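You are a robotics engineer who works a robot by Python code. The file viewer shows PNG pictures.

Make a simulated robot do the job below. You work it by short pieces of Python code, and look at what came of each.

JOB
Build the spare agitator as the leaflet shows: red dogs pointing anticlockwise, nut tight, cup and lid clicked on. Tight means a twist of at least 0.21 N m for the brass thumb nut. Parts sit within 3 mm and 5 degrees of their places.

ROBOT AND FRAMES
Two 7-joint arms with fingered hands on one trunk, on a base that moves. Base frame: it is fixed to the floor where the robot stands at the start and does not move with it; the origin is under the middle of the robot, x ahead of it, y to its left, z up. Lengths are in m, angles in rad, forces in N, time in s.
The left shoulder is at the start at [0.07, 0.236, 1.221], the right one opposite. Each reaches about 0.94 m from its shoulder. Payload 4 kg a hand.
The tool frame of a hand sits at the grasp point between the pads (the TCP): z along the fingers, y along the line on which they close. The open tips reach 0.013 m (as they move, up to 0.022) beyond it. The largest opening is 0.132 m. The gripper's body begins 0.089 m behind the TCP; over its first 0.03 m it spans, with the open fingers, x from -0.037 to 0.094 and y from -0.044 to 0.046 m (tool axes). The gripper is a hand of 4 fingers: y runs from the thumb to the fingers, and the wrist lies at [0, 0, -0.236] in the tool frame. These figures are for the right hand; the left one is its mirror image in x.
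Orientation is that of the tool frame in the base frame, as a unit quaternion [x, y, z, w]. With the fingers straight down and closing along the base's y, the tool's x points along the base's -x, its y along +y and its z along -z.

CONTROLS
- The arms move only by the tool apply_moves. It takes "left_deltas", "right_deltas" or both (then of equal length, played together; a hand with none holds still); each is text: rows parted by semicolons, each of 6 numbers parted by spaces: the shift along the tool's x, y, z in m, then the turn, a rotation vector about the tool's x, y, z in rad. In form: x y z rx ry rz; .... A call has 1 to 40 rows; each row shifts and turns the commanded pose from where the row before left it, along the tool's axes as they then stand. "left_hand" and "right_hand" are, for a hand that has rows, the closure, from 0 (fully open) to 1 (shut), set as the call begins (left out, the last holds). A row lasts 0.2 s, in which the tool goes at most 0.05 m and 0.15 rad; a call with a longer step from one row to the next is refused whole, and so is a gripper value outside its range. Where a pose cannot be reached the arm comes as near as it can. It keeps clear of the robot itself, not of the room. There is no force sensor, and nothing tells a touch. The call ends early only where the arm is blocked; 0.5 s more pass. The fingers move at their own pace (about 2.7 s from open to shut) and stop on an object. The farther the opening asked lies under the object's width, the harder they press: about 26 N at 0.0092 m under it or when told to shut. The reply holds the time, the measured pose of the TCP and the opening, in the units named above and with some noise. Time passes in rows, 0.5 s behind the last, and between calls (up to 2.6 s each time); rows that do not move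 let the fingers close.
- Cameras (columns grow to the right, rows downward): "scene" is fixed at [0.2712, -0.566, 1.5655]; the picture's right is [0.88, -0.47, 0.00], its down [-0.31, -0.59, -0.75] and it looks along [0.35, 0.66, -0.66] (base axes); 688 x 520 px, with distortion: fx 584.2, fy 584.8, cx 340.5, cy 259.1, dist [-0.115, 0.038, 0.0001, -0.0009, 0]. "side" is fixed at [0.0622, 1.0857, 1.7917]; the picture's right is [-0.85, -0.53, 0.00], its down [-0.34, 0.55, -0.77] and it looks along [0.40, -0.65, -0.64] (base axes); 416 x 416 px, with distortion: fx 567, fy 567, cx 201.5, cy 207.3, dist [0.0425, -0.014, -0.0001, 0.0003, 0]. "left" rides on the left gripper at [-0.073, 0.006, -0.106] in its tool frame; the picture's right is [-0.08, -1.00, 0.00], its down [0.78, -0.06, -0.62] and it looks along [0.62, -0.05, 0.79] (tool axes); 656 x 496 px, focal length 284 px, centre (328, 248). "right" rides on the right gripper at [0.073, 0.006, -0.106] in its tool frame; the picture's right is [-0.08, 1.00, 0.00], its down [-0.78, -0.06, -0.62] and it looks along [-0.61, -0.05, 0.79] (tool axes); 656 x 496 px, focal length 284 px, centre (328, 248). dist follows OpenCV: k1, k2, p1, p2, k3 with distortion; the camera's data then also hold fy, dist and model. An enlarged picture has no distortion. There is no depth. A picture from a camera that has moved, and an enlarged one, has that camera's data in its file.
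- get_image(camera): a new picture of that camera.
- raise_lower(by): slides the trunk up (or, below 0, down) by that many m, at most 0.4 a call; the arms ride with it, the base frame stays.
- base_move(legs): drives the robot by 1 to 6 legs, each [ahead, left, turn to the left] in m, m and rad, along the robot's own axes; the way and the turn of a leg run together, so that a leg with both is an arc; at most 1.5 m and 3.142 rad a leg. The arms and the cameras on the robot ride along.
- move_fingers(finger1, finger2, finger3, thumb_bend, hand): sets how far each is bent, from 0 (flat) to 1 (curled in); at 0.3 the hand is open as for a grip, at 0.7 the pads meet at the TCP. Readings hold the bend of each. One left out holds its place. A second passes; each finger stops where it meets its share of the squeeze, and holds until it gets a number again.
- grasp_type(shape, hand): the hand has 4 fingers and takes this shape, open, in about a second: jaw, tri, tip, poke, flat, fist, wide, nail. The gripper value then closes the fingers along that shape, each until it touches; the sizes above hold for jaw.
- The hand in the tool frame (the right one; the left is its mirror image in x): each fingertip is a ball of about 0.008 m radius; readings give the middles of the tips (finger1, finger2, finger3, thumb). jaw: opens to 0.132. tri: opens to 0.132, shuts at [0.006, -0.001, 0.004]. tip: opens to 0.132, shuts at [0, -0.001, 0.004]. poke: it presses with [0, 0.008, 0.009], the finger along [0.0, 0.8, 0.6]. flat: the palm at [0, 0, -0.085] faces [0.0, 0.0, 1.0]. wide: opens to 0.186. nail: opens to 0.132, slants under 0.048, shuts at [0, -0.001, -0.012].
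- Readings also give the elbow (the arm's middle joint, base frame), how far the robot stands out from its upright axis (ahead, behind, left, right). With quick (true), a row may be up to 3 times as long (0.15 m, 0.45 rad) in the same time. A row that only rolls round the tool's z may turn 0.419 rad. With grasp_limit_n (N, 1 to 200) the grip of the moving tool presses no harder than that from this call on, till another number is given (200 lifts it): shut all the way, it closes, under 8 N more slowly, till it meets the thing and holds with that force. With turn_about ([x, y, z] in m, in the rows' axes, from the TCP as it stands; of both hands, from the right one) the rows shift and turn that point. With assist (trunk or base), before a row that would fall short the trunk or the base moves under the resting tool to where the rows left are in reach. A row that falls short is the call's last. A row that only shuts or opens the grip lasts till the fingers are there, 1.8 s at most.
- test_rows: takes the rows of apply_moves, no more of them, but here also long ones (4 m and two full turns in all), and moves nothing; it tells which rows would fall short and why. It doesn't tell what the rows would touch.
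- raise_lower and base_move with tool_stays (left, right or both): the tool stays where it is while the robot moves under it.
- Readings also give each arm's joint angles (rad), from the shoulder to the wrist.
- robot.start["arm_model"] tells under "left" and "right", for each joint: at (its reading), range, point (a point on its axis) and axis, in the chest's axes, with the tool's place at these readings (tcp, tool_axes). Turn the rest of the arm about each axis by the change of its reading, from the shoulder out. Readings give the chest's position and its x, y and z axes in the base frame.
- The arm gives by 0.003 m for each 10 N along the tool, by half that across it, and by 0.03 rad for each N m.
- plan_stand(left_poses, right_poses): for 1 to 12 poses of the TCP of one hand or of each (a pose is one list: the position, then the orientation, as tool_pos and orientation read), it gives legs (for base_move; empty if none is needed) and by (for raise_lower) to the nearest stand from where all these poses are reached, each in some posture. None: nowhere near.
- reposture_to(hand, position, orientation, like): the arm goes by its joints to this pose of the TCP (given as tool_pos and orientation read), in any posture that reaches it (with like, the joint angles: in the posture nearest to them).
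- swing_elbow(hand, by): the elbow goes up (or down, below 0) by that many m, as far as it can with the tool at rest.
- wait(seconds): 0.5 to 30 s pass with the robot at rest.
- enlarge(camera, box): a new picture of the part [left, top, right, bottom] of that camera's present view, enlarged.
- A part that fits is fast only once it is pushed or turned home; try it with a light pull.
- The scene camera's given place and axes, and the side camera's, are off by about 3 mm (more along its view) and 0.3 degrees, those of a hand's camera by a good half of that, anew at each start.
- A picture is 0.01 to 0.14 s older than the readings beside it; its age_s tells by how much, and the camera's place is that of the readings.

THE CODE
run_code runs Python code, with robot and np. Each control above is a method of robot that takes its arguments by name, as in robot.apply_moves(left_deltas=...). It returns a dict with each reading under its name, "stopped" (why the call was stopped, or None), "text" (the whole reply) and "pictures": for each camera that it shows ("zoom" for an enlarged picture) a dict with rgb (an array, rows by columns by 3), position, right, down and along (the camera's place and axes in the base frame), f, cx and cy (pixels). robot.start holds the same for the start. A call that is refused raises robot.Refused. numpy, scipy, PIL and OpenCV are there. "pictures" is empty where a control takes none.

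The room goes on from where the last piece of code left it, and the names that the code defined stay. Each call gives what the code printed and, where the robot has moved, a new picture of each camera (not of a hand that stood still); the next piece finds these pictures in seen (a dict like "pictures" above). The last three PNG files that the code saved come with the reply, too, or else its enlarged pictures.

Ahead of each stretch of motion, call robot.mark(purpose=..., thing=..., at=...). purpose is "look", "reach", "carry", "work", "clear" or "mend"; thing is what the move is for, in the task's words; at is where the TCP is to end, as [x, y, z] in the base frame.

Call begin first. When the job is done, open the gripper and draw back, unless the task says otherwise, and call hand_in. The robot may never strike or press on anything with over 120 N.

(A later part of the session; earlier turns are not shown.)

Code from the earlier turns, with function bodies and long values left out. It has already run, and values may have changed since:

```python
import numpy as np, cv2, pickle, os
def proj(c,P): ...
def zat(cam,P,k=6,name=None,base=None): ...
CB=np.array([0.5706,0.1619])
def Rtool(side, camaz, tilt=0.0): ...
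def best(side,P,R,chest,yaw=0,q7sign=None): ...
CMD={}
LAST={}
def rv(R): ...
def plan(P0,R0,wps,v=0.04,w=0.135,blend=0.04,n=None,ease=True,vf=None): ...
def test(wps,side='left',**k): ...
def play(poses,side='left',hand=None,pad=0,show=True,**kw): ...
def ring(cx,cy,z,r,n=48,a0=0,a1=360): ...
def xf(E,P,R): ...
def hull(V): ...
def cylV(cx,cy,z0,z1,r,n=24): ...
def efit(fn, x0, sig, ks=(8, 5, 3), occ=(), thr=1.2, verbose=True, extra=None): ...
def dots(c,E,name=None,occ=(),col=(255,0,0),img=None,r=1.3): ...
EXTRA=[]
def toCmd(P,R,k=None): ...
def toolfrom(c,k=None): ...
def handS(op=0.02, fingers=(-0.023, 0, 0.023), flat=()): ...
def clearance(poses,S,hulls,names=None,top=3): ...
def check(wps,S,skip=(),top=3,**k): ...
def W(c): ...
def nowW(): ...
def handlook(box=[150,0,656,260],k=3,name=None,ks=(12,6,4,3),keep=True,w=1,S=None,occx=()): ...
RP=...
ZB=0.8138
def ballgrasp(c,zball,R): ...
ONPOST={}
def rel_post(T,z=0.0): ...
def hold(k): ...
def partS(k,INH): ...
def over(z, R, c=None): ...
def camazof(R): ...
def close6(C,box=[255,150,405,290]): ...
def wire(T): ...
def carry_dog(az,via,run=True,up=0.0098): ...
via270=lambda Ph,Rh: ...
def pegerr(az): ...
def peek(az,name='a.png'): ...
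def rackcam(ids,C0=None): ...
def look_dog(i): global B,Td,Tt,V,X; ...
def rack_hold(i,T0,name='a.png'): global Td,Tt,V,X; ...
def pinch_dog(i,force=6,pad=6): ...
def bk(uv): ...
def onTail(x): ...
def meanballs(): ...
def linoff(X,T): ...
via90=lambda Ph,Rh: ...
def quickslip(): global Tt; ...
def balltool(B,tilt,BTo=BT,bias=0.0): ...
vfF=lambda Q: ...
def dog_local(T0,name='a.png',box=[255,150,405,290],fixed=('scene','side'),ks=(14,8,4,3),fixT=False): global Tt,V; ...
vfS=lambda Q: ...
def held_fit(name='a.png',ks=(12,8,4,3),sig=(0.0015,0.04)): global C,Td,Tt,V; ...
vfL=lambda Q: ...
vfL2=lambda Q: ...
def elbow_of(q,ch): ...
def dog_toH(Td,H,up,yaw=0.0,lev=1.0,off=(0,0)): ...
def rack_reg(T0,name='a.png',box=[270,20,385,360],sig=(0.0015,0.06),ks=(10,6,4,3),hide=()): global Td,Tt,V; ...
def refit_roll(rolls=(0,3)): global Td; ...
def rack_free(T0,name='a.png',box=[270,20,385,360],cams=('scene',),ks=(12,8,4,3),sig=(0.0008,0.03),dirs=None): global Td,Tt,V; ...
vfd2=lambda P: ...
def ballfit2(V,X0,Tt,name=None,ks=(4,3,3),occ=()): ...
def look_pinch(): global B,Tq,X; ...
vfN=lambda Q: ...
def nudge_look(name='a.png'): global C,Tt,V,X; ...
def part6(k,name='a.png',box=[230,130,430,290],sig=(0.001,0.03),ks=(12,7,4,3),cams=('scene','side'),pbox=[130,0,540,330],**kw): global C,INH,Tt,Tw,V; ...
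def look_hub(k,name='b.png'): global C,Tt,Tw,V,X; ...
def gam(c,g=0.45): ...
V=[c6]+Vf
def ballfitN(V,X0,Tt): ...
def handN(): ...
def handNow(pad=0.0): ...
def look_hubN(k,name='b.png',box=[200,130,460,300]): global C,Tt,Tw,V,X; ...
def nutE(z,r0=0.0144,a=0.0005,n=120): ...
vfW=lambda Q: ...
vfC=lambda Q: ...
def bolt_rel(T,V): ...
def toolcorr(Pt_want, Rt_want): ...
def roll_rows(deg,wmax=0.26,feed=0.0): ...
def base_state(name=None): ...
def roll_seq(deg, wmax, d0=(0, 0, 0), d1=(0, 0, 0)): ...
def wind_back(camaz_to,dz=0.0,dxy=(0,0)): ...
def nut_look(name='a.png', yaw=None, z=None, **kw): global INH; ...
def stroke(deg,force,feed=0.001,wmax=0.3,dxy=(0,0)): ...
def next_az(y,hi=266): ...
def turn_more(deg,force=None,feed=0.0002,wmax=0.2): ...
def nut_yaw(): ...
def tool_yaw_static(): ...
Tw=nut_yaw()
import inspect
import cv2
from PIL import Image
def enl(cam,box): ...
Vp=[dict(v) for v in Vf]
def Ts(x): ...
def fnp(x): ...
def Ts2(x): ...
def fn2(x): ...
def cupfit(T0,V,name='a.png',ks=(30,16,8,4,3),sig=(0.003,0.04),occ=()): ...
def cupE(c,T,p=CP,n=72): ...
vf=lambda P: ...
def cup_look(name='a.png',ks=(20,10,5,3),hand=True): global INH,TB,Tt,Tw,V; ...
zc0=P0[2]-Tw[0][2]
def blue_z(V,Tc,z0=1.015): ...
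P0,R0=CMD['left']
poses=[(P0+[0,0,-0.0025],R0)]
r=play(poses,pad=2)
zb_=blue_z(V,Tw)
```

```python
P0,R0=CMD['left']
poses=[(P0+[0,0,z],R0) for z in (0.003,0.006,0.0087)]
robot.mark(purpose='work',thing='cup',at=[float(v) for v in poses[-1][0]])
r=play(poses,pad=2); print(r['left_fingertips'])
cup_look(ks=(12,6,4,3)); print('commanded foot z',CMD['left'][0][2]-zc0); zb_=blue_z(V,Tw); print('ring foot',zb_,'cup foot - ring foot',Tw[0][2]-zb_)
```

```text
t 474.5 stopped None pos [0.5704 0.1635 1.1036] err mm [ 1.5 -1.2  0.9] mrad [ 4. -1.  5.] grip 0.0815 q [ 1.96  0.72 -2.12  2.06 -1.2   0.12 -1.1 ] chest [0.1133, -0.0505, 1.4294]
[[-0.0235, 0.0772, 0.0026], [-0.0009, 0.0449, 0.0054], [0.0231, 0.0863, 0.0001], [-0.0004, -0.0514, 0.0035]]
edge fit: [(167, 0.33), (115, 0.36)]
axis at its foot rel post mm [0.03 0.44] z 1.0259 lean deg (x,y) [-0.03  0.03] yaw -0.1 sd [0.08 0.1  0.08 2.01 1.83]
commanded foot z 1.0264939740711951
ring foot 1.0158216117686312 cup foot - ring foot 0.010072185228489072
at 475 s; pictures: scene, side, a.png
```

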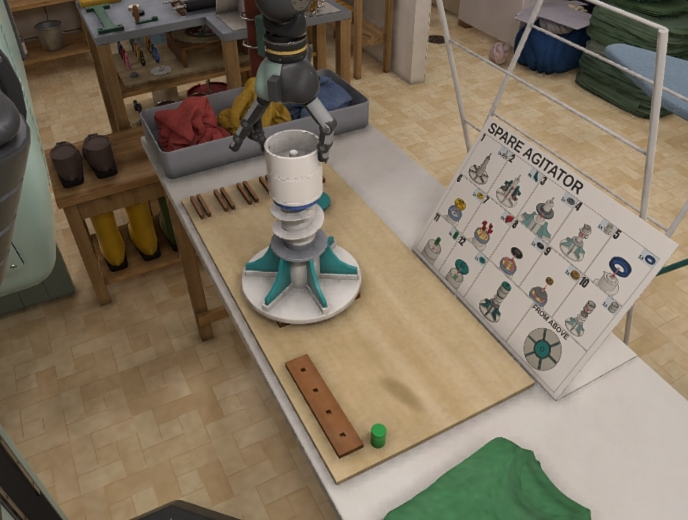

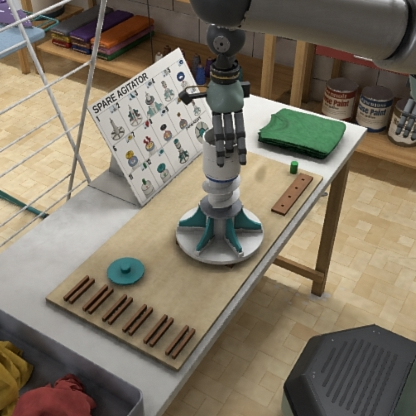

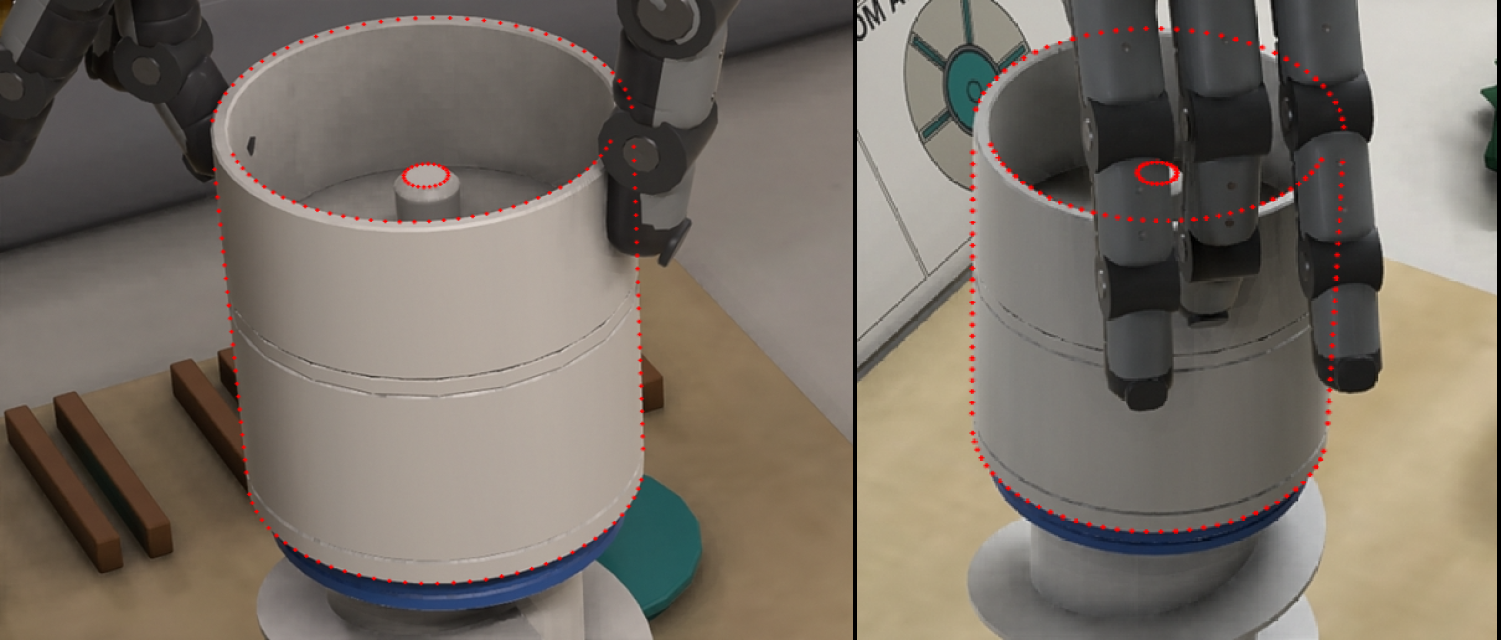

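```python
P0,R0=CMD['left']
poses=[(P0+[0,0,0.0016],R0)]
robot.mark(purpose='work',thing='cup',at=[float(v) for v in poses[-1][0]])
r=play(poses,pad=2); print(r['left_fingertips'])
cup_look(ks=(12,6,4,3)); print('commanded foot z',CMD['left'][0][2]-zc0); zb_=blue_z(V,Tw); print('ring foot',zb_,'cup foot - ring foot',Tw[0][2]-zb_)
```

```text
t 475.2 stopped None pos [0.5705 0.1634 1.1039] err mm [ 1.6 -1.3 -0.4] mrad [7. 3. 5.] grip 0.0819 q [ 1.96  0.72 -2.12  2.06 -1.2   0.13 -1.1 ] chest [0.1135, -0.0501, 1.4294]
[[-0.0235, 0.0772, 0.0026], [-0.0009, 0.0449, 0.0054], [0.0231, 0.0863, 0.0001], [-0.0004, -0.0514, 0.0035]]
edge fit: [(166, 0.29), (121, 0.46)]
axis at its foot rel post mm [0.05 0.48] z 1.0259 lean deg (x,y) [-0.02  0.  ] yaw -0.1 sd [0.08 0.1  0.08 2.06 1.85]
commanded foot z 1.0280939740711952
ring foot 1.0158971352634254 cup foot - ring foot 0.010051564472557173
at 475 s; pictures: scene, side, a.png
```

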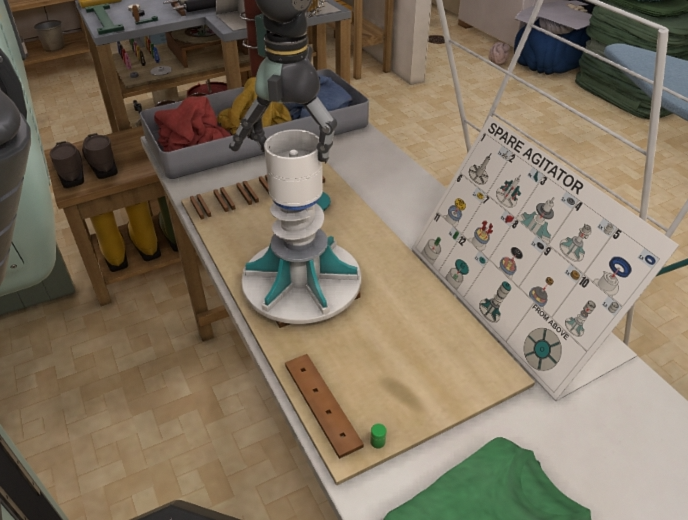

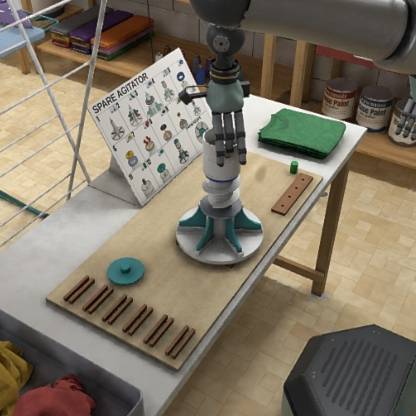

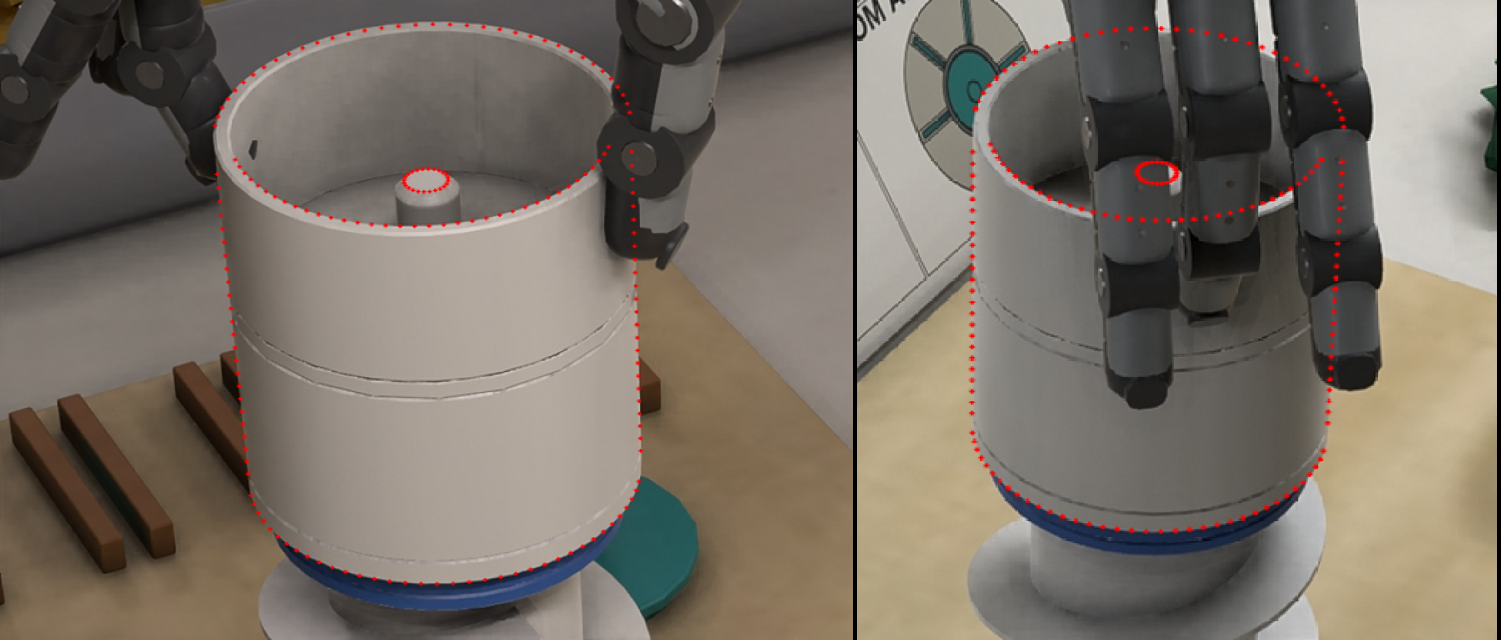

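```python
ONPOST['cup']=(np.r_[CB+[0.0003,0.0002],1.0251],np.eye(3))
def cupwall(T,n=24):
    out=[]
    for i in range(n):
        a=np.radians([360*i/n,360*(i+1)/n]); out.append(xf(np.array([[r*np.cos(t),r*np.sin(t),z] for r in (0.0403,0.044) for t in a for z in (0,0.088)]),*T))
    return out
S=np.array(handS(0.022,fingers=(0,),flat=(-0.023,0.023))); print((S[(np.abs(S[:,0])<0.005)&(S[:,2]>-0.05)]*1000).round(1))
nE=len(EXTRA); EXTRA.extend(cupwall(ONPOST['cup'])); EXTRA.append(xf(cylV(0,0,0,0.047,0.0437),*ONPOST['cup'])); EXTRA.append(xf(cylV(0,0,0.047,0.0744,0.0065),*ONPOST['cup']))
R=Rtool('left',43,0)
for op in (0.022,0.030):
  for zb in (1.104,1.101,1.098):
    print(op,zb,clearance([(ballgrasp(CB,zb,R),R)],handS(op,fingers=(0,),flat=(-0.023,0.023)),[hull(v) for v in cupwall(ONPOST['cup'])],[str(i) for i in range(24)],top=1))
gc=np.array(RP['green']['c']); Pg=ballgrasp(gc,ZB+0.0325-0.0045,R)
print(best('left',Pg,R,np.array(LAST['chest position'])))
```

```text
[[  0.   48.5 -44.7  11.5]
 [  0.   48.5 -44.7  11.5]
 [  0.   45.1 -37.   11.1]
 [  0.   41.8 -29.4  10.8]
 [  0.   38.4 -21.7  10.4]
 [  0.   35.1 -14.1  10. ]
 [  0.   35.1 -14.1  10. ]
 [  0.   30.8  -9.3   9.6]
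 [  0.   26.6  -4.5   9.3]
 [  0.   22.4   0.2   8.9]
 [  0.   18.2   5.    8.5]
 [  0.  -51.5 -42.8  13. ]
 [  0.  -51.5 -42.8  13. ]
 [  0.  -46.  -36.4  12.5]
 [  0.  -40.5 -29.9  12. ]
 [  0.  -34.9 -23.5  11.5]
 [  0.  -29.4 -17.   11. ]
 [  0.  -29.4 -17.   11. ]
 [  0.  -27.1 -11.8  10.7]
 [  0.  -24.8  -6.5  10.4]
 [  0.  -22.5  -1.3  10.1]
 [  0.  -20.2   4.    9.8]]
0.022 1.104 [(-0.4, '8', 'row', 0, [0.0, 0.031, -0.009, 0.01])]
0.022 1.101 [(-3.0, '8', 'row', 0, [0.0, 0.035, -0.014, 0.01])]
0.022 1.098 [(-5.0, '8', 'row', 0, [0.0, 0.035, -0.014, 0.01])]
0.03 1.104 [(-3.1, '8', 'row', 0, [0.0, 0.034, -0.01, 0.01])]
0.03 1.101 [(-3.1, '8', 'row', 0, [0.0, 0.034, -0.01, 0.01])]
0.03 1.098 [(-5.6, '8', 'row', 0, [0.0, 0.037, -0.014, 0.01])]
(array([ 0.93  , -0.233 , -1.5497,  0.903 , -1.2805, -0.5855, -1.35  ]), np.float64(0.1684587328383354))
at 475 s; pictures: none, as the robot has not moved
```

```python
C=handlook(box=[100,0,600,380],S=handNow(),keep=False,occx=[xf(cylV(0,0,0,0.09,0.046),*Tw)]); Tt=toolfrom(C)
c6=close6(C,[212,80,448,322]); c6['mask']=None
Tc=cupfit(Tw,[c6],None,ks=(24,12,6,4,3)); rel_post(Tc)
d=np.array(c6['position'][:2])-Tc[0][:2]; az=np.degrees(np.arctan2(d[1],d[0]))
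fn=lambda x:[(c6,xf(np.vstack([ring(0,0,x[0],0.0403,60,az+100,az+260)]),*Tc))]
x=efit(lambda y:fn(y+0.048),np.zeros(1),[0.004],(24,12,6,3),()); zf=0.048+x[0]; print('floor',zf)
E=xf(np.vstack([ring(0,0,zf,0.0403,60,az+90,az+270),ring(0,0,zf,0.0065,16,az-80,az+80)]),*Tc)
a=np.array(dots(c6,E,None,(),col=(255,0,0),r=2)); 
g=zat('scene',np.r_[RP['green']['c'],ZB+0.016],6); g2=zat('side',np.r_[RP['green']['c'],ZB+0.016],6)
def cr(g,P,h):
    g=W(dict(g)) ; u=proj(g,np.atleast_2d(P))[0]; u=np.round(u).astype(int); return g['rgb'][max(0,u[1]-h):u[1]+h,max(0,u[0]-h):u[0]+h]
Pq=np.r_[RP['green']['c'],ZB+0.016]
Image.fromarray(np.hstack([cv2.resize(a,(700,700),interpolation=cv2.INTER_AREA),cv2.resize(cr(g,Pq,100),(600,700),interpolation=cv2.INTER_CUBIC),cv2.resize(cr(g2,Pq,60),(600,700),interpolation=cv2.INTER_CUBIC)])).save('a.png')
```

```text
edge fit: [(415, 0.61)]
pnp corr [-0.3611  0.0773 -0.801 ] [1.2473 0.3589 2.2835] sd [0.32 0.29 0.28 0.84 0.9  0.6 ]
tool in W [0.5698 0.1639 1.104 ] off cmd mm [ 1.  -1.  -1.2] mrad [6.4 2.3 5.6]
edge fit: [(156, 0.71)]
axis at its foot rel post mm [0.5 0.3] z 1.0267 lean deg (x,y) [ 0.07 -0.11] yaw -0.1 sd [0.04 0.03 0.06 0.72 0.81]
edge fit: [(8, 1.18)]
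floor 0.04990988742835863
at 475 s; pictures: a.png
```

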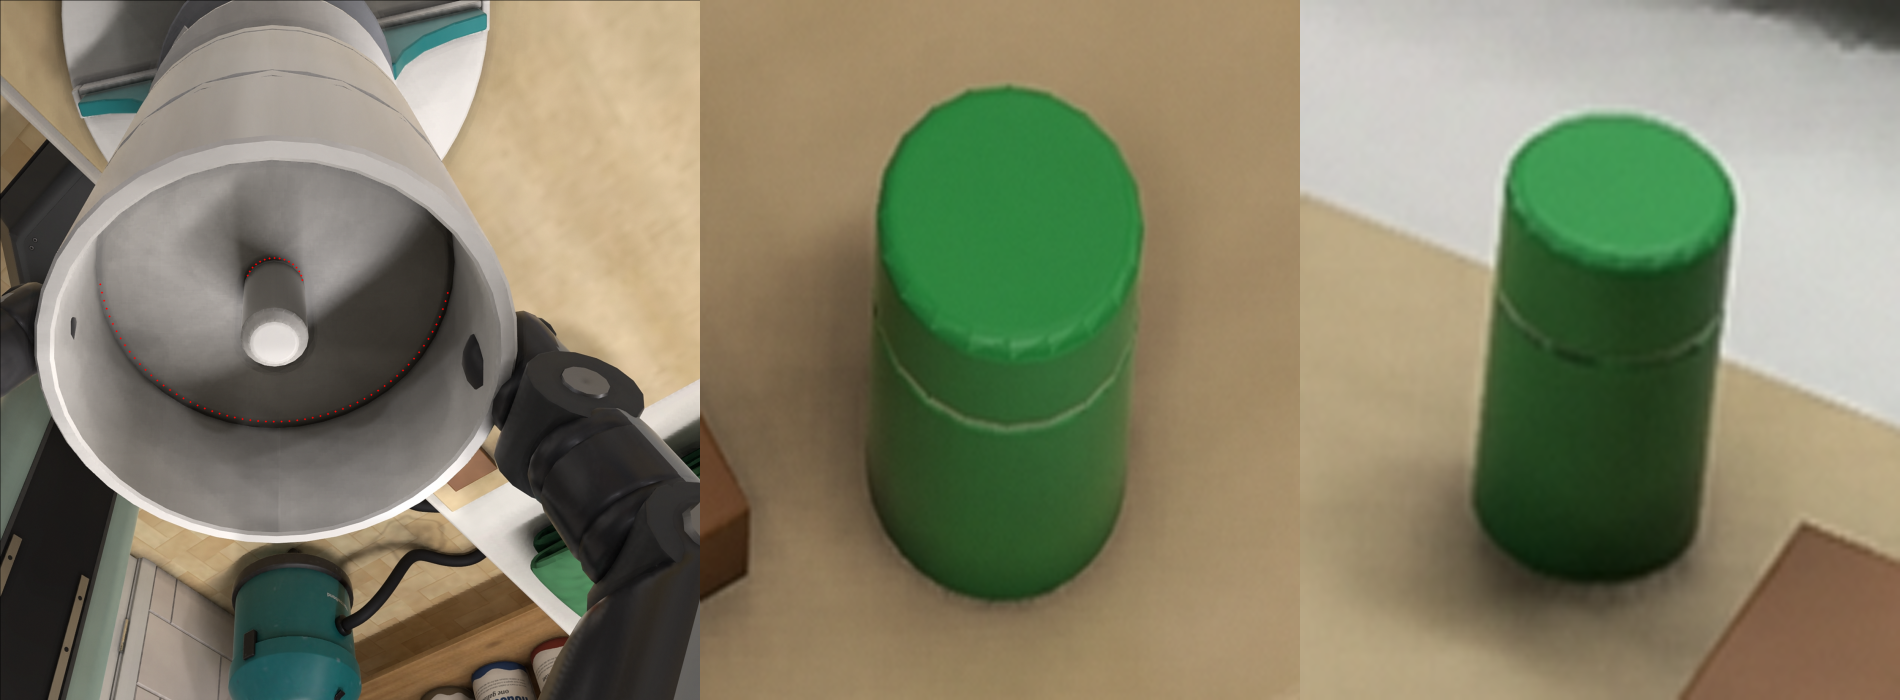

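```python
EXTRA[-2]=xf(cylV(0,0,0,0.0505,0.0437),*ONPOST['cup'])
P0,R0=CMD['left']
robot.mark(purpose='clear',thing='cup',at=[float(v) for v in P0+[0,0,0.045]])
r=play([(P0+[0,0,-0.0028],R0)],pad=0,show=True)
r=play([(P0+[0,0,-0.0028],R0)],hand=1-0.106/0.132,pad=1,grasp_limit_n=200); print(r['left_fingertips'])
```

```text
t 475.7 stopped None pos [0.5703 0.1633 1.1033] err mm [ 1.4 -1.4  1.8] mrad [ 5. -2.  5.] grip 0.0818 q [ 1.96  0.72 -2.12  2.06 -1.2   0.12 -1.1 ] chest [0.1131, -0.0504, 1.4296]
t 477.2 stopped None pos [0.57   0.1633 1.1034] err mm [ 1.1 -1.4  1.9] mrad [6. 0. 5.] grip 0.1082 q [ 1.96  0.72 -2.12  2.06 -1.2   0.13 -1.1 ] chest [0.1129, -0.0506, 1.4295]
[[-0.0231, 0.1011, -0.011], [0.0002, 0.0611, 0.0061], [0.0224, 0.0998, -0.0093], [0.0001, -0.0629, 0.0035]]
at 477 s; pictures: scene, left, side
```

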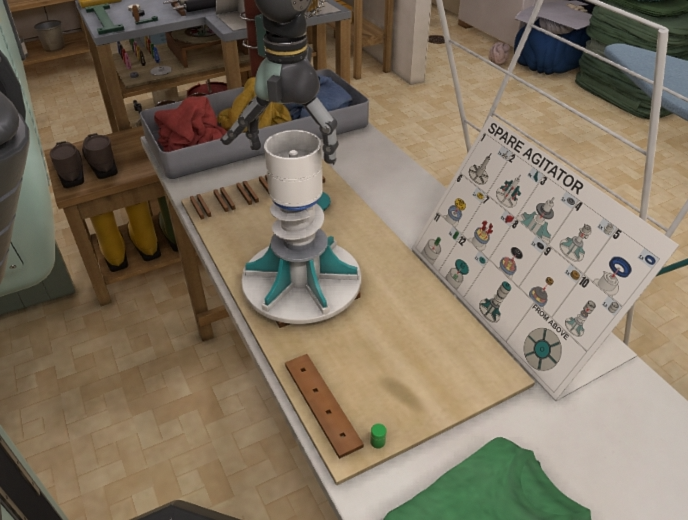

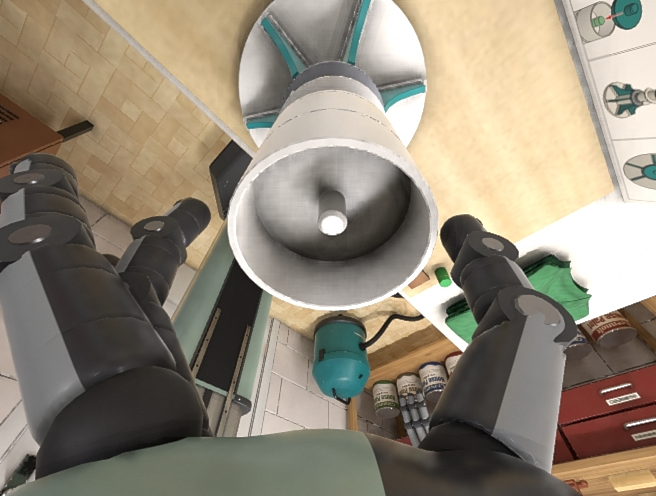

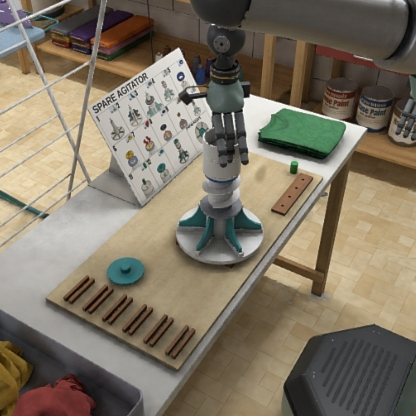

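```python
cup_look(ks=(12,6,4,3),name=None); print('overlap',0.016-(Tw[0][2]-blue_z(V,Tw))); ONPOST['cup']=(Tw[0],np.eye(3))
Pn,Rn=nowW(); R=Rtool('left',43,0)
gc=np.array(RP['green']['c']); Pg=ballgrasp(gc,ZB+0.0325-0.002,R)+[0,0,-0.0015]
wps=[toCmd(np.r_[Pn[:2],1.158],R)+(0.02,), toCmd(np.r_[0.555,0.02,1.15],R)+(0.06,), toCmd(np.r_[gc,0.93],R)+(0.05,), toCmd(Pg+[0,0,0.012],R)]
vf=lambda P: 0.04 if P[2]>0.90 else 0.02
ps=plan(*CMD['left'],wps,vf=vf); print(np.array([p[0] for p in ps]).round(3))
check(wps,handS(0.106,fingers=(0,),flat=(-0.023,0.023)),top=3,vf=vf)
check(wps,handS(0.045,fingers=(0,),flat=(-0.023,0.023)),top=3,vf=vf,skip=())
r=test(wps,vf=vf)
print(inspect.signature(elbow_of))
```

```text
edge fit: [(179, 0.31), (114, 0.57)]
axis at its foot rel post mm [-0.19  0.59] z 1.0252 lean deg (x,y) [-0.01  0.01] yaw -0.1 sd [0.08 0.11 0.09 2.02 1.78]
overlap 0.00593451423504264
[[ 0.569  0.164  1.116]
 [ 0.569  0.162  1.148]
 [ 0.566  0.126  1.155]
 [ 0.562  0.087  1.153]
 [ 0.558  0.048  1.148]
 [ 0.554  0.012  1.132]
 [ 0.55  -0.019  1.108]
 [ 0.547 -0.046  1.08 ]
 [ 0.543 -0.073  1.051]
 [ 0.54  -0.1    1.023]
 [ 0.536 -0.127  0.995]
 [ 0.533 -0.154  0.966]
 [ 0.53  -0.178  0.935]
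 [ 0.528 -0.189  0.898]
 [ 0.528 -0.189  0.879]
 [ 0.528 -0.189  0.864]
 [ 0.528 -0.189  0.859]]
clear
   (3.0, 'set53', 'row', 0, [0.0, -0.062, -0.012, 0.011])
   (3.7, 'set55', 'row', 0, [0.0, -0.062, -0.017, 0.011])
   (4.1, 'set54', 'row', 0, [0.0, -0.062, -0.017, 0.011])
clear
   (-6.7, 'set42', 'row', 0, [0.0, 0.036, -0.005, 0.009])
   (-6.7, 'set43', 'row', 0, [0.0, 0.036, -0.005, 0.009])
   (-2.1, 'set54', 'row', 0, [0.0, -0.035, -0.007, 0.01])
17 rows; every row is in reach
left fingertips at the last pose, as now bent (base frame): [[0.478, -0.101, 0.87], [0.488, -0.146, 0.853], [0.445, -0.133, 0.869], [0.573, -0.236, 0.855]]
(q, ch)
at 477 s; pictures: scene, side, 3234_zoom.png, 3235_zoom.png
```

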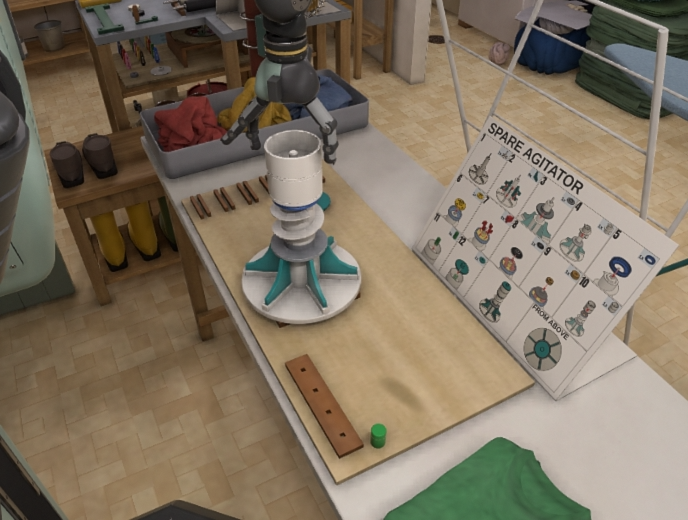

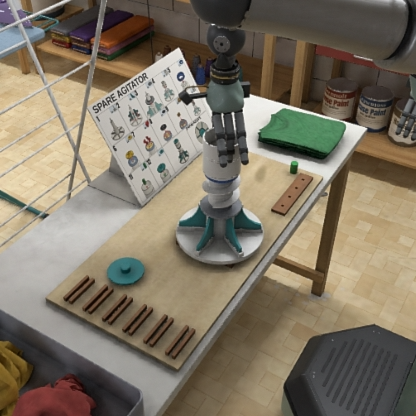

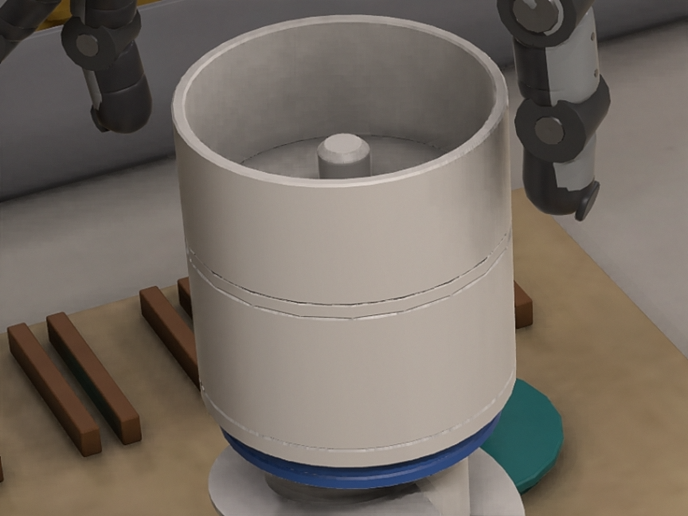

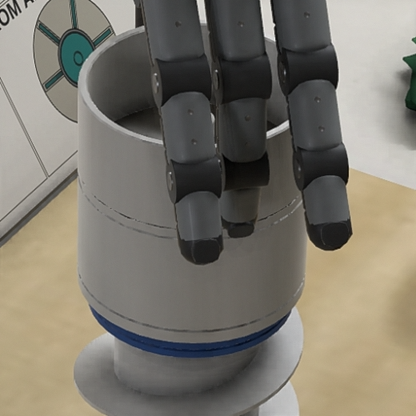

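```python
wps[-1]=toCmd(Pg,R)
ps=plan(*CMD['left'],wps,vf=vf)
robot.mark(purpose='clear',thing='cup',at=[float(v) for v in ps[1][0]])
r=play(ps[:2])
robot.mark(purpose='reach',thing='green cap',at=[float(v) for v in Pg])
r=play(ps[2:],hand=1-0.044/0.132,pad=1); print(r['left_elbow'])
look_hub('green')
```

```text
t 478.2 stopped None pos [0.5712 0.1608 1.1476] err mm [ 1.8 -1.4  0.9] mrad [8. 7. 8.] grip 0.1085 q [ 2.04  0.73 -2.07  2.08 -1.26  0.22 -1.09] chest [0.113, -0.0506, 1.4295]
t 482.1 stopped None pos [ 0.5298 -0.1903  0.8462] err mm [ 1.6 -1.2 -0.7] mrad [5. 0. 4.] grip 0.0447 q [ 1.17 -0.3  -2.    1.   -1.11 -0.16 -1.04] chest [0.1118, -0.0535, 1.4279]
[0.4734, 0.057, 1.2896]
edge fit: [(86, 0.53)]
pnp corr [1.2625 1.6512 0.4729] [ 2.6999 -0.5894  1.9454] sd [0.38 0.37 0.39 2.12 2.28 1.89]
tool in W [ 0.5302 -0.188   0.8475] off cmd mm [ 2.7  0.9 -0.3] mrad [ 5.9 -0.3  4.7]
edge fit: [(64, 0.43), (21, 0.31)]
edge fit: [(102, 0.55)]
edge fit: [(16, 0.6), (28, 0.44), (29, 1.01)]
balls [[ 0.5095 -0.1654  0.8442]
 [ 0.5522 -0.2104  0.8457]] tool frame [[ -0.2  30.6   3.5]
 [ -0.5 -31.5   1.7]]
part [ 0.5275 -0.1888  0.8138] balls rel part (x,y,up) [[ -2.9  29.4  30.4]
 [ -3.3 -32.6  31.9]] by tool [[ -2.9  29.8  30.3]
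 [ -2.8 -32.   31.7]]
at 482 s; pictures: scene, left, side, b.png
```

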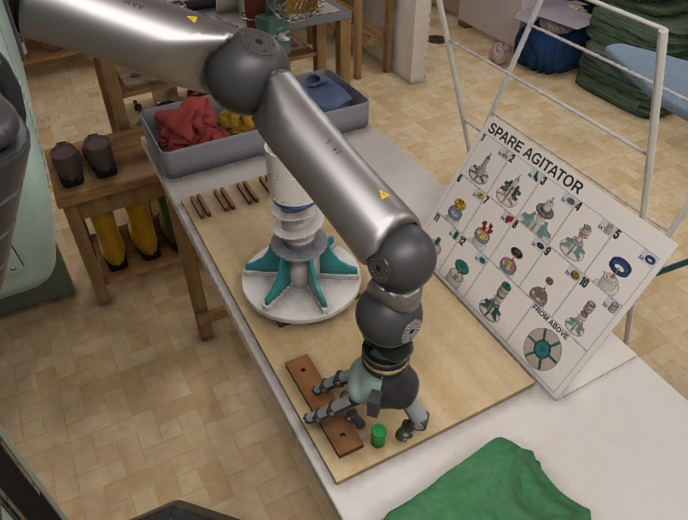

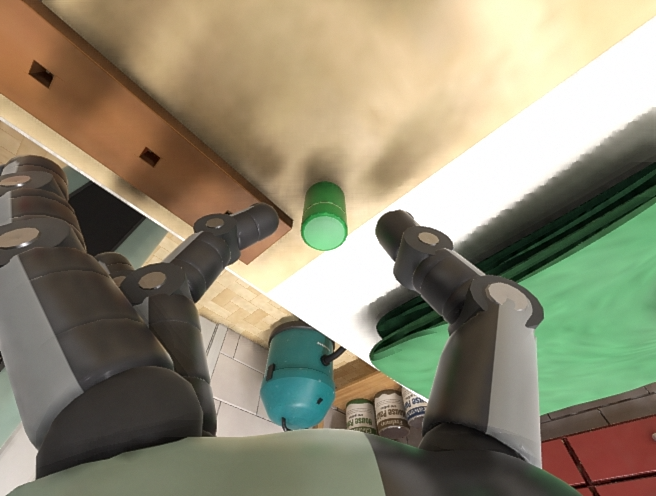

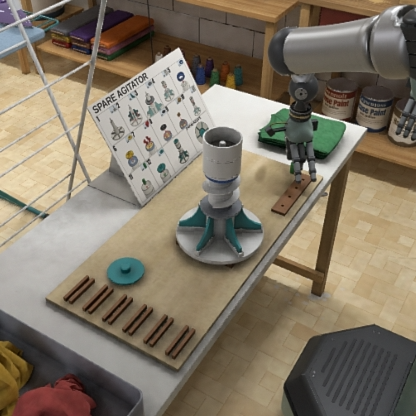

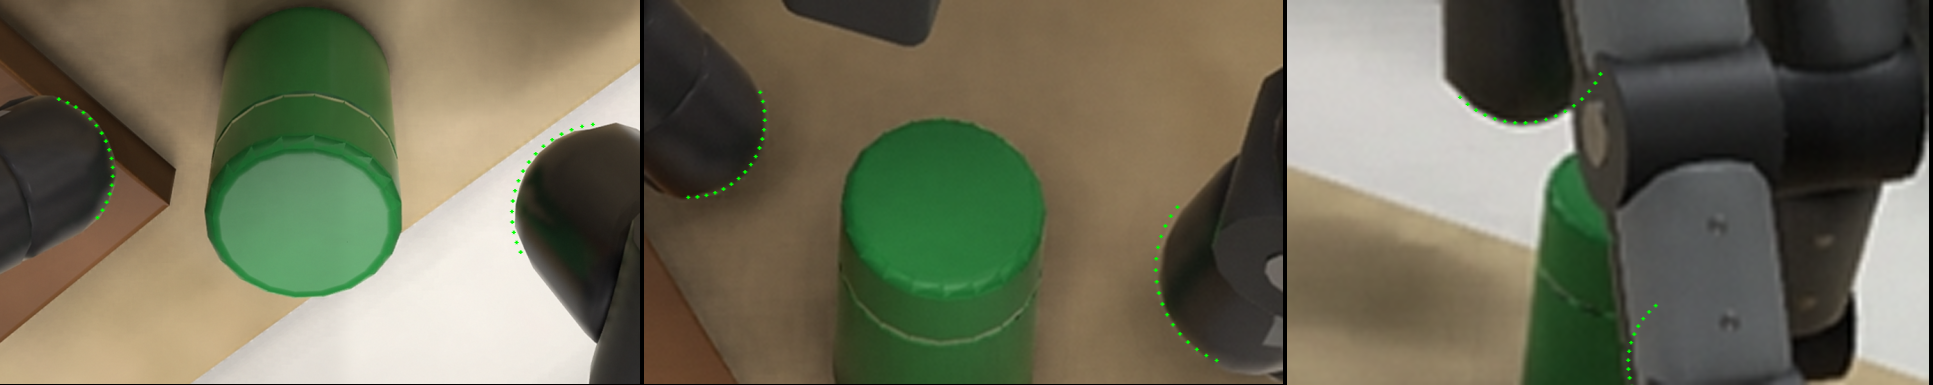

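```python
Rl=Rtool('left',camazof(Tt[1]),0)
Pw=Tt[0]+Rl@np.array([0.0030,0.0008,0.0011]); Pc,Rc=toolcorr(Pw,Rl); P0,R0=CMD['left']; print((Pc-P0)*1000,rv(Rc@R0.T)*1000)
robot.mark(purpose='reach',thing='green cap',at=[float(v) for v in Pw])
r=play([(Pc,Rc)],hand=1-0.030/0.132,pad=2)
look_hub('green')
```

```text
[-2.7327 -1.4739 -1.1   ] [-6.006   0.4283  0.009 ]
t 483.2 stopped None pos [ 0.5271 -0.1915  0.8471] err mm [ 1.6 -0.9  1.3] mrad [5. 4. 2.] grip 0.0271 q [ 1.17 -0.3  -2.    1.   -1.11 -0.16 -1.04] chest [0.1118, -0.0535, 1.4279]
edge fit: [(65, 0.75)]
pnp corr [-0.504   1.7541 -1.978 ] [ 0.5234 -2.7534 -2.7103] sd [0.34 0.43 0.48 2.56 2.36 1.97]
tool in W [ 0.5257 -0.1891  0.8456] off cmd mm [ 0.9  1.2 -1.1] mrad [ 3.8  0.1 -1.2]
edge fit: [(46, 0.27), (26, 0.34)]
edge fit: [(98, 0.66)]
edge fit: [(19, 0.78), (27, 0.7), (27, 0.46)]
balls [[ 0.5152 -0.1764  0.8439]
 [ 0.5418 -0.2051  0.8447]] tool frame [[ -0.1  17.8   2.7]
 [  0.  -21.3   1.9]]
part [ 0.5286 -0.1901  0.8138] balls rel part (x,y,up) [[  0.5  19.2  30.1]
 [  0.6 -19.9  30.9]] by tool [[  0.4  19.5  29.2]
 [  0.5 -19.8  30.8]]
at 483 s; pictures: scene, left, side, b.png
```

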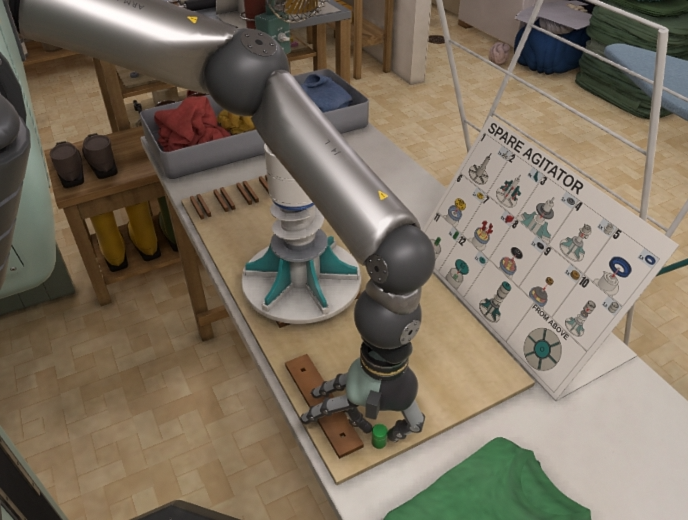

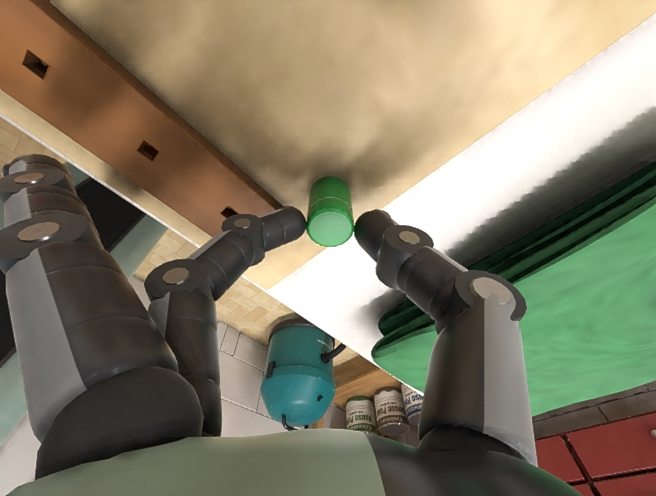

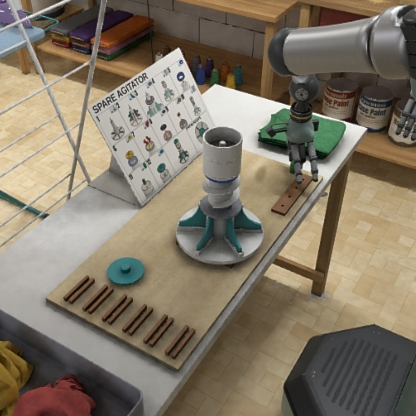

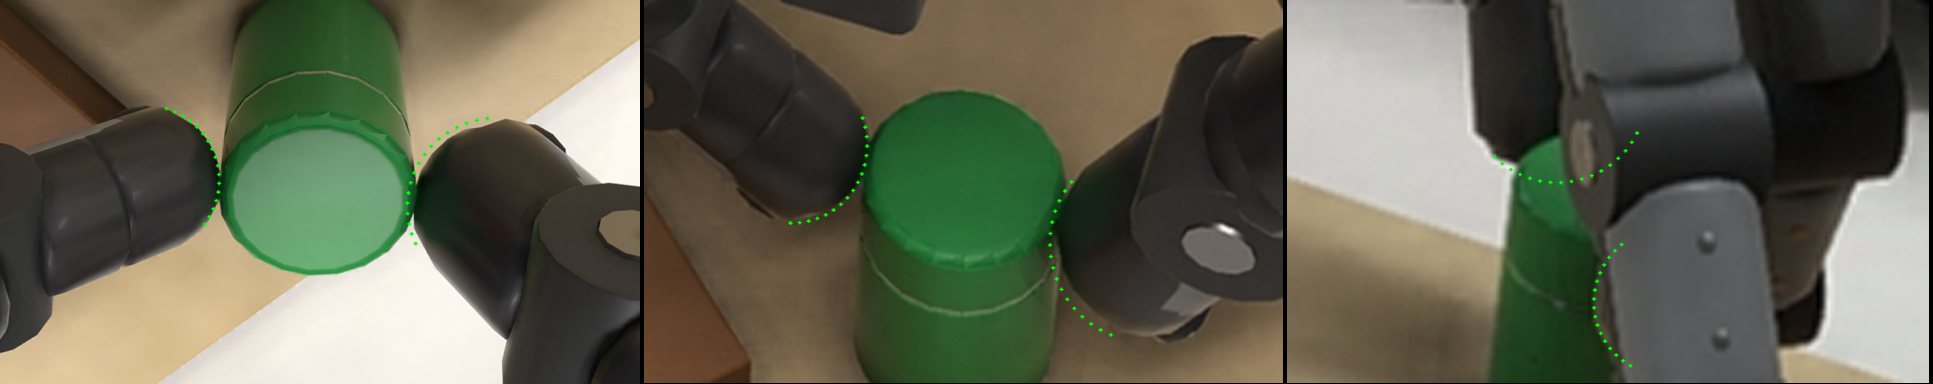

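```python
print(LAST['left_fingertips'])
r=play([CMD['left']],hand=1.0,pad=1,grasp_limit_n=10); print(r['left_fingertips'])
Tn=nowW(); INH=(Tt[1].T@(Tw[0]-Tt[0]),Tt[1].T@Tw[1]); hold('green')
P0,R0=CMD['left']
robot.mark(purpose='carry',thing='green cap',at=[float(v) for v in P0+[0,0,0.02]])
r=play([(P0+[0,0,z],R0) for z in (0.005,0.012,0.02)]); print(r['left_fingertips'])
part6('green')
```

```text
[[-0.0235, 0.101, -0.0105], [-0.0008, 0.017, 0.0044], [0.0232, 0.1014, -0.011], [0.001, -0.0223, 0.002]]
t 484.9 stopped None pos [ 0.5271 -0.1915  0.847 ] err mm [ 1.6 -0.9  1.2] mrad [5. 4. 2.] grip 0.019 q [ 1.17 -0.3  -2.    1.   -1.11 -0.16 -1.04] chest [0.1118, -0.0535, 1.4279]
[[-0.0226, 0.0871, -0.001], [-0.0001, 0.0152, 0.0048], [0.0231, 0.0889, -0.0018], [0.0, -0.0179, 0.0029]]
t 486.1 stopped None pos [ 0.5261 -0.1921  0.865 ] err mm [ 0.6 -1.5 -0.8] mrad [3. 3. 2.] grip 0.019 q [ 1.2  -0.28 -1.97  1.07 -1.14 -0.17 -1.01] chest [0.1118, -0.0535, 1.4279]
[[-0.0229, 0.0776, 0.0044], [-0.0001, 0.0152, 0.0048], [0.0231, 0.0811, 0.0035], [0.0, -0.0179, 0.0029]]
edge fit: [(27, 0.59)]
pnp corr [ 0.7852  1.2037 -0.8792] [1.7307 0.1915 2.7195] sd [0.53 0.62 0.8  2.69 2.57 2.32]
tool in W [ 0.5262 -0.1903  0.8651] off cmd mm [ 1.4  0.  -1.6] mrad [3.7 2.6 4.2]
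edge fit: [(44, 0.66), (39, 1.04), (19, 0.43)]
in hand [-1.  -1.1 30.6] slip mm [-0.36  0.28 -2.17] deg [-0.8  0.4 -0. ]
axis at its foot rel post mm [ -43.01 -352.34] z 0.8345 lean deg (x,y) [0.52 0.77] yaw 0.3 sd [0.07 0.07 0.13 3.18 3.19 0.01]
at 486 s; pictures: scene, left, side, a.png
```

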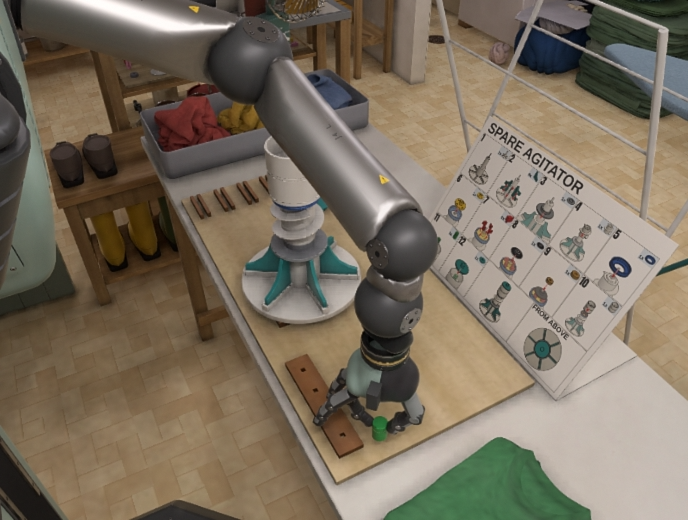

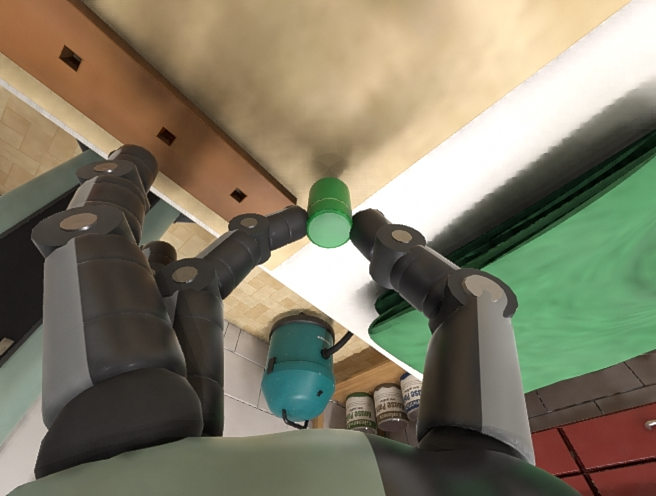

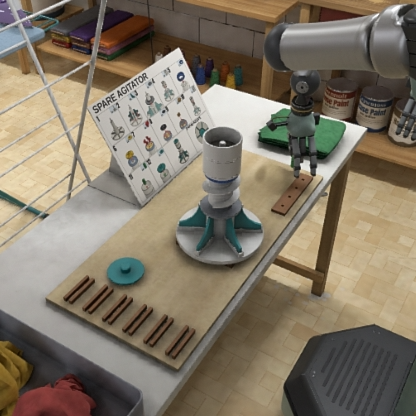

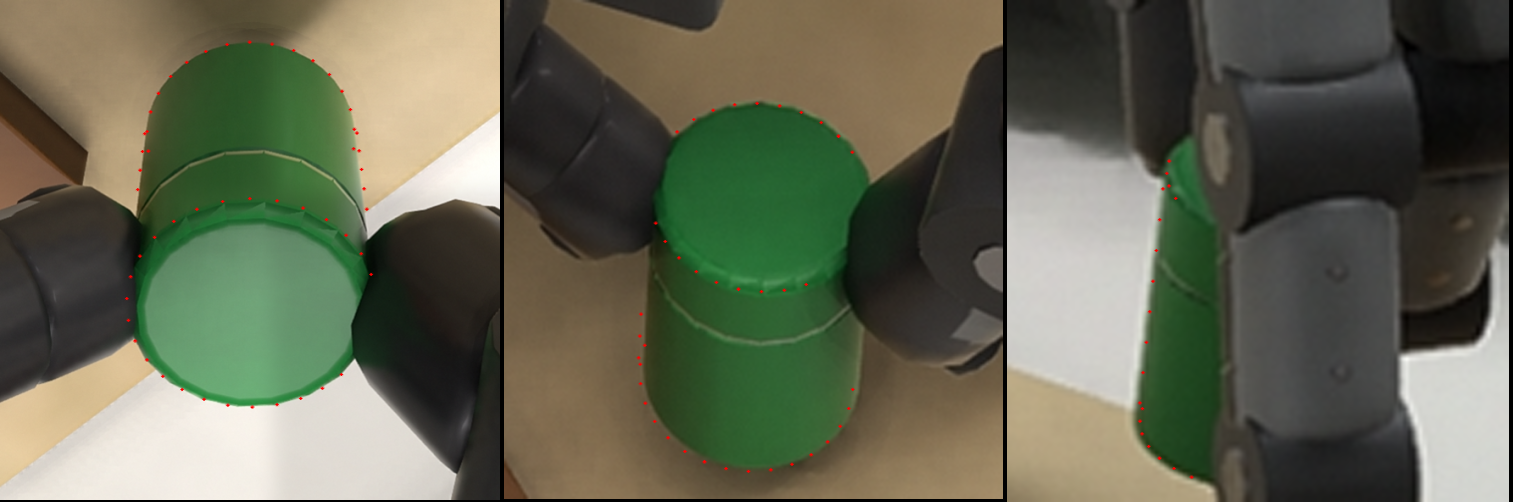

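```python
Pn,Rn=nowW(); R=Rtool('left',43,0); cp=ONPOST['cup'][0][:2]
INH=(np.array([-0.0005,-0.0008,0.031]),INH[1])
SS=np.vstack([handNow(),partS('green',INH)])
wps=[toCmd(Pn+[0,0,0.06],R)+(0.05,), over(1.12,R,c=[0.555,-0.01])+(0.06,), over(1.142,R,c=cp+[-0.005,-0.06])+(0.03,), over(1.14,R,c=cp)+(0.015,), over(1.107,R,c=cp)]
vf=lambda P: 0.04 if np.hypot(*(P[:2]-CB))>0.035 else 0.014
ps=plan(*CMD['left'],wps,vf=vf); print(np.array([p[0] for p in ps]).round(3))
check(wps,SS,top=4,vf=vf)
r=test(wps,vf=vf); assert 'every row is in reach' in r['text']
```

```text
[[ 0.526 -0.191  0.88 ]
 [ 0.526 -0.189  0.911]
 [ 0.529 -0.174  0.946]
 [ 0.532 -0.15   0.976]
 [ 0.536 -0.126  1.006]
 [ 0.54  -0.102  1.036]
 [ 0.544 -0.078  1.065]
 [ 0.547 -0.054  1.095]
 [ 0.551 -0.029  1.124]
 [ 0.555  0.002  1.146]
 [ 0.559  0.038  1.159]
 [ 0.562  0.075  1.167]
 [ 0.566  0.113  1.171]
 [ 0.567  0.136  1.171]
 [ 0.569  0.15   1.17 ]
 [ 0.569  0.161  1.164]
 [ 0.57   0.163  1.151]
 [ 0.57   0.163  1.141]
 [ 0.57   0.163  1.137]]
clear
   (7.4, 'set59', 'row', 68, [-0.009, 0.001, 0.029, 0.002])
   (13.7, 'set54', 'row', 68, [0.0, -0.018, 0.003, 0.01])
   (14.0, 'set55', 'row', 68, [0.0, -0.018, 0.003, 0.01])
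   (14.5, 'set53', 'row', 68, [0.0, -0.018, 0.003, 0.01])
19 rows; every row is in reach
left fingertips at the last pose, as now bent (base frame): [[0.534, 0.233, 1.134], [0.56, 0.172, 1.133], [0.498, 0.204, 1.135], [0.583, 0.147, 1.135]]
at 486 s; pictures: scene, side
```

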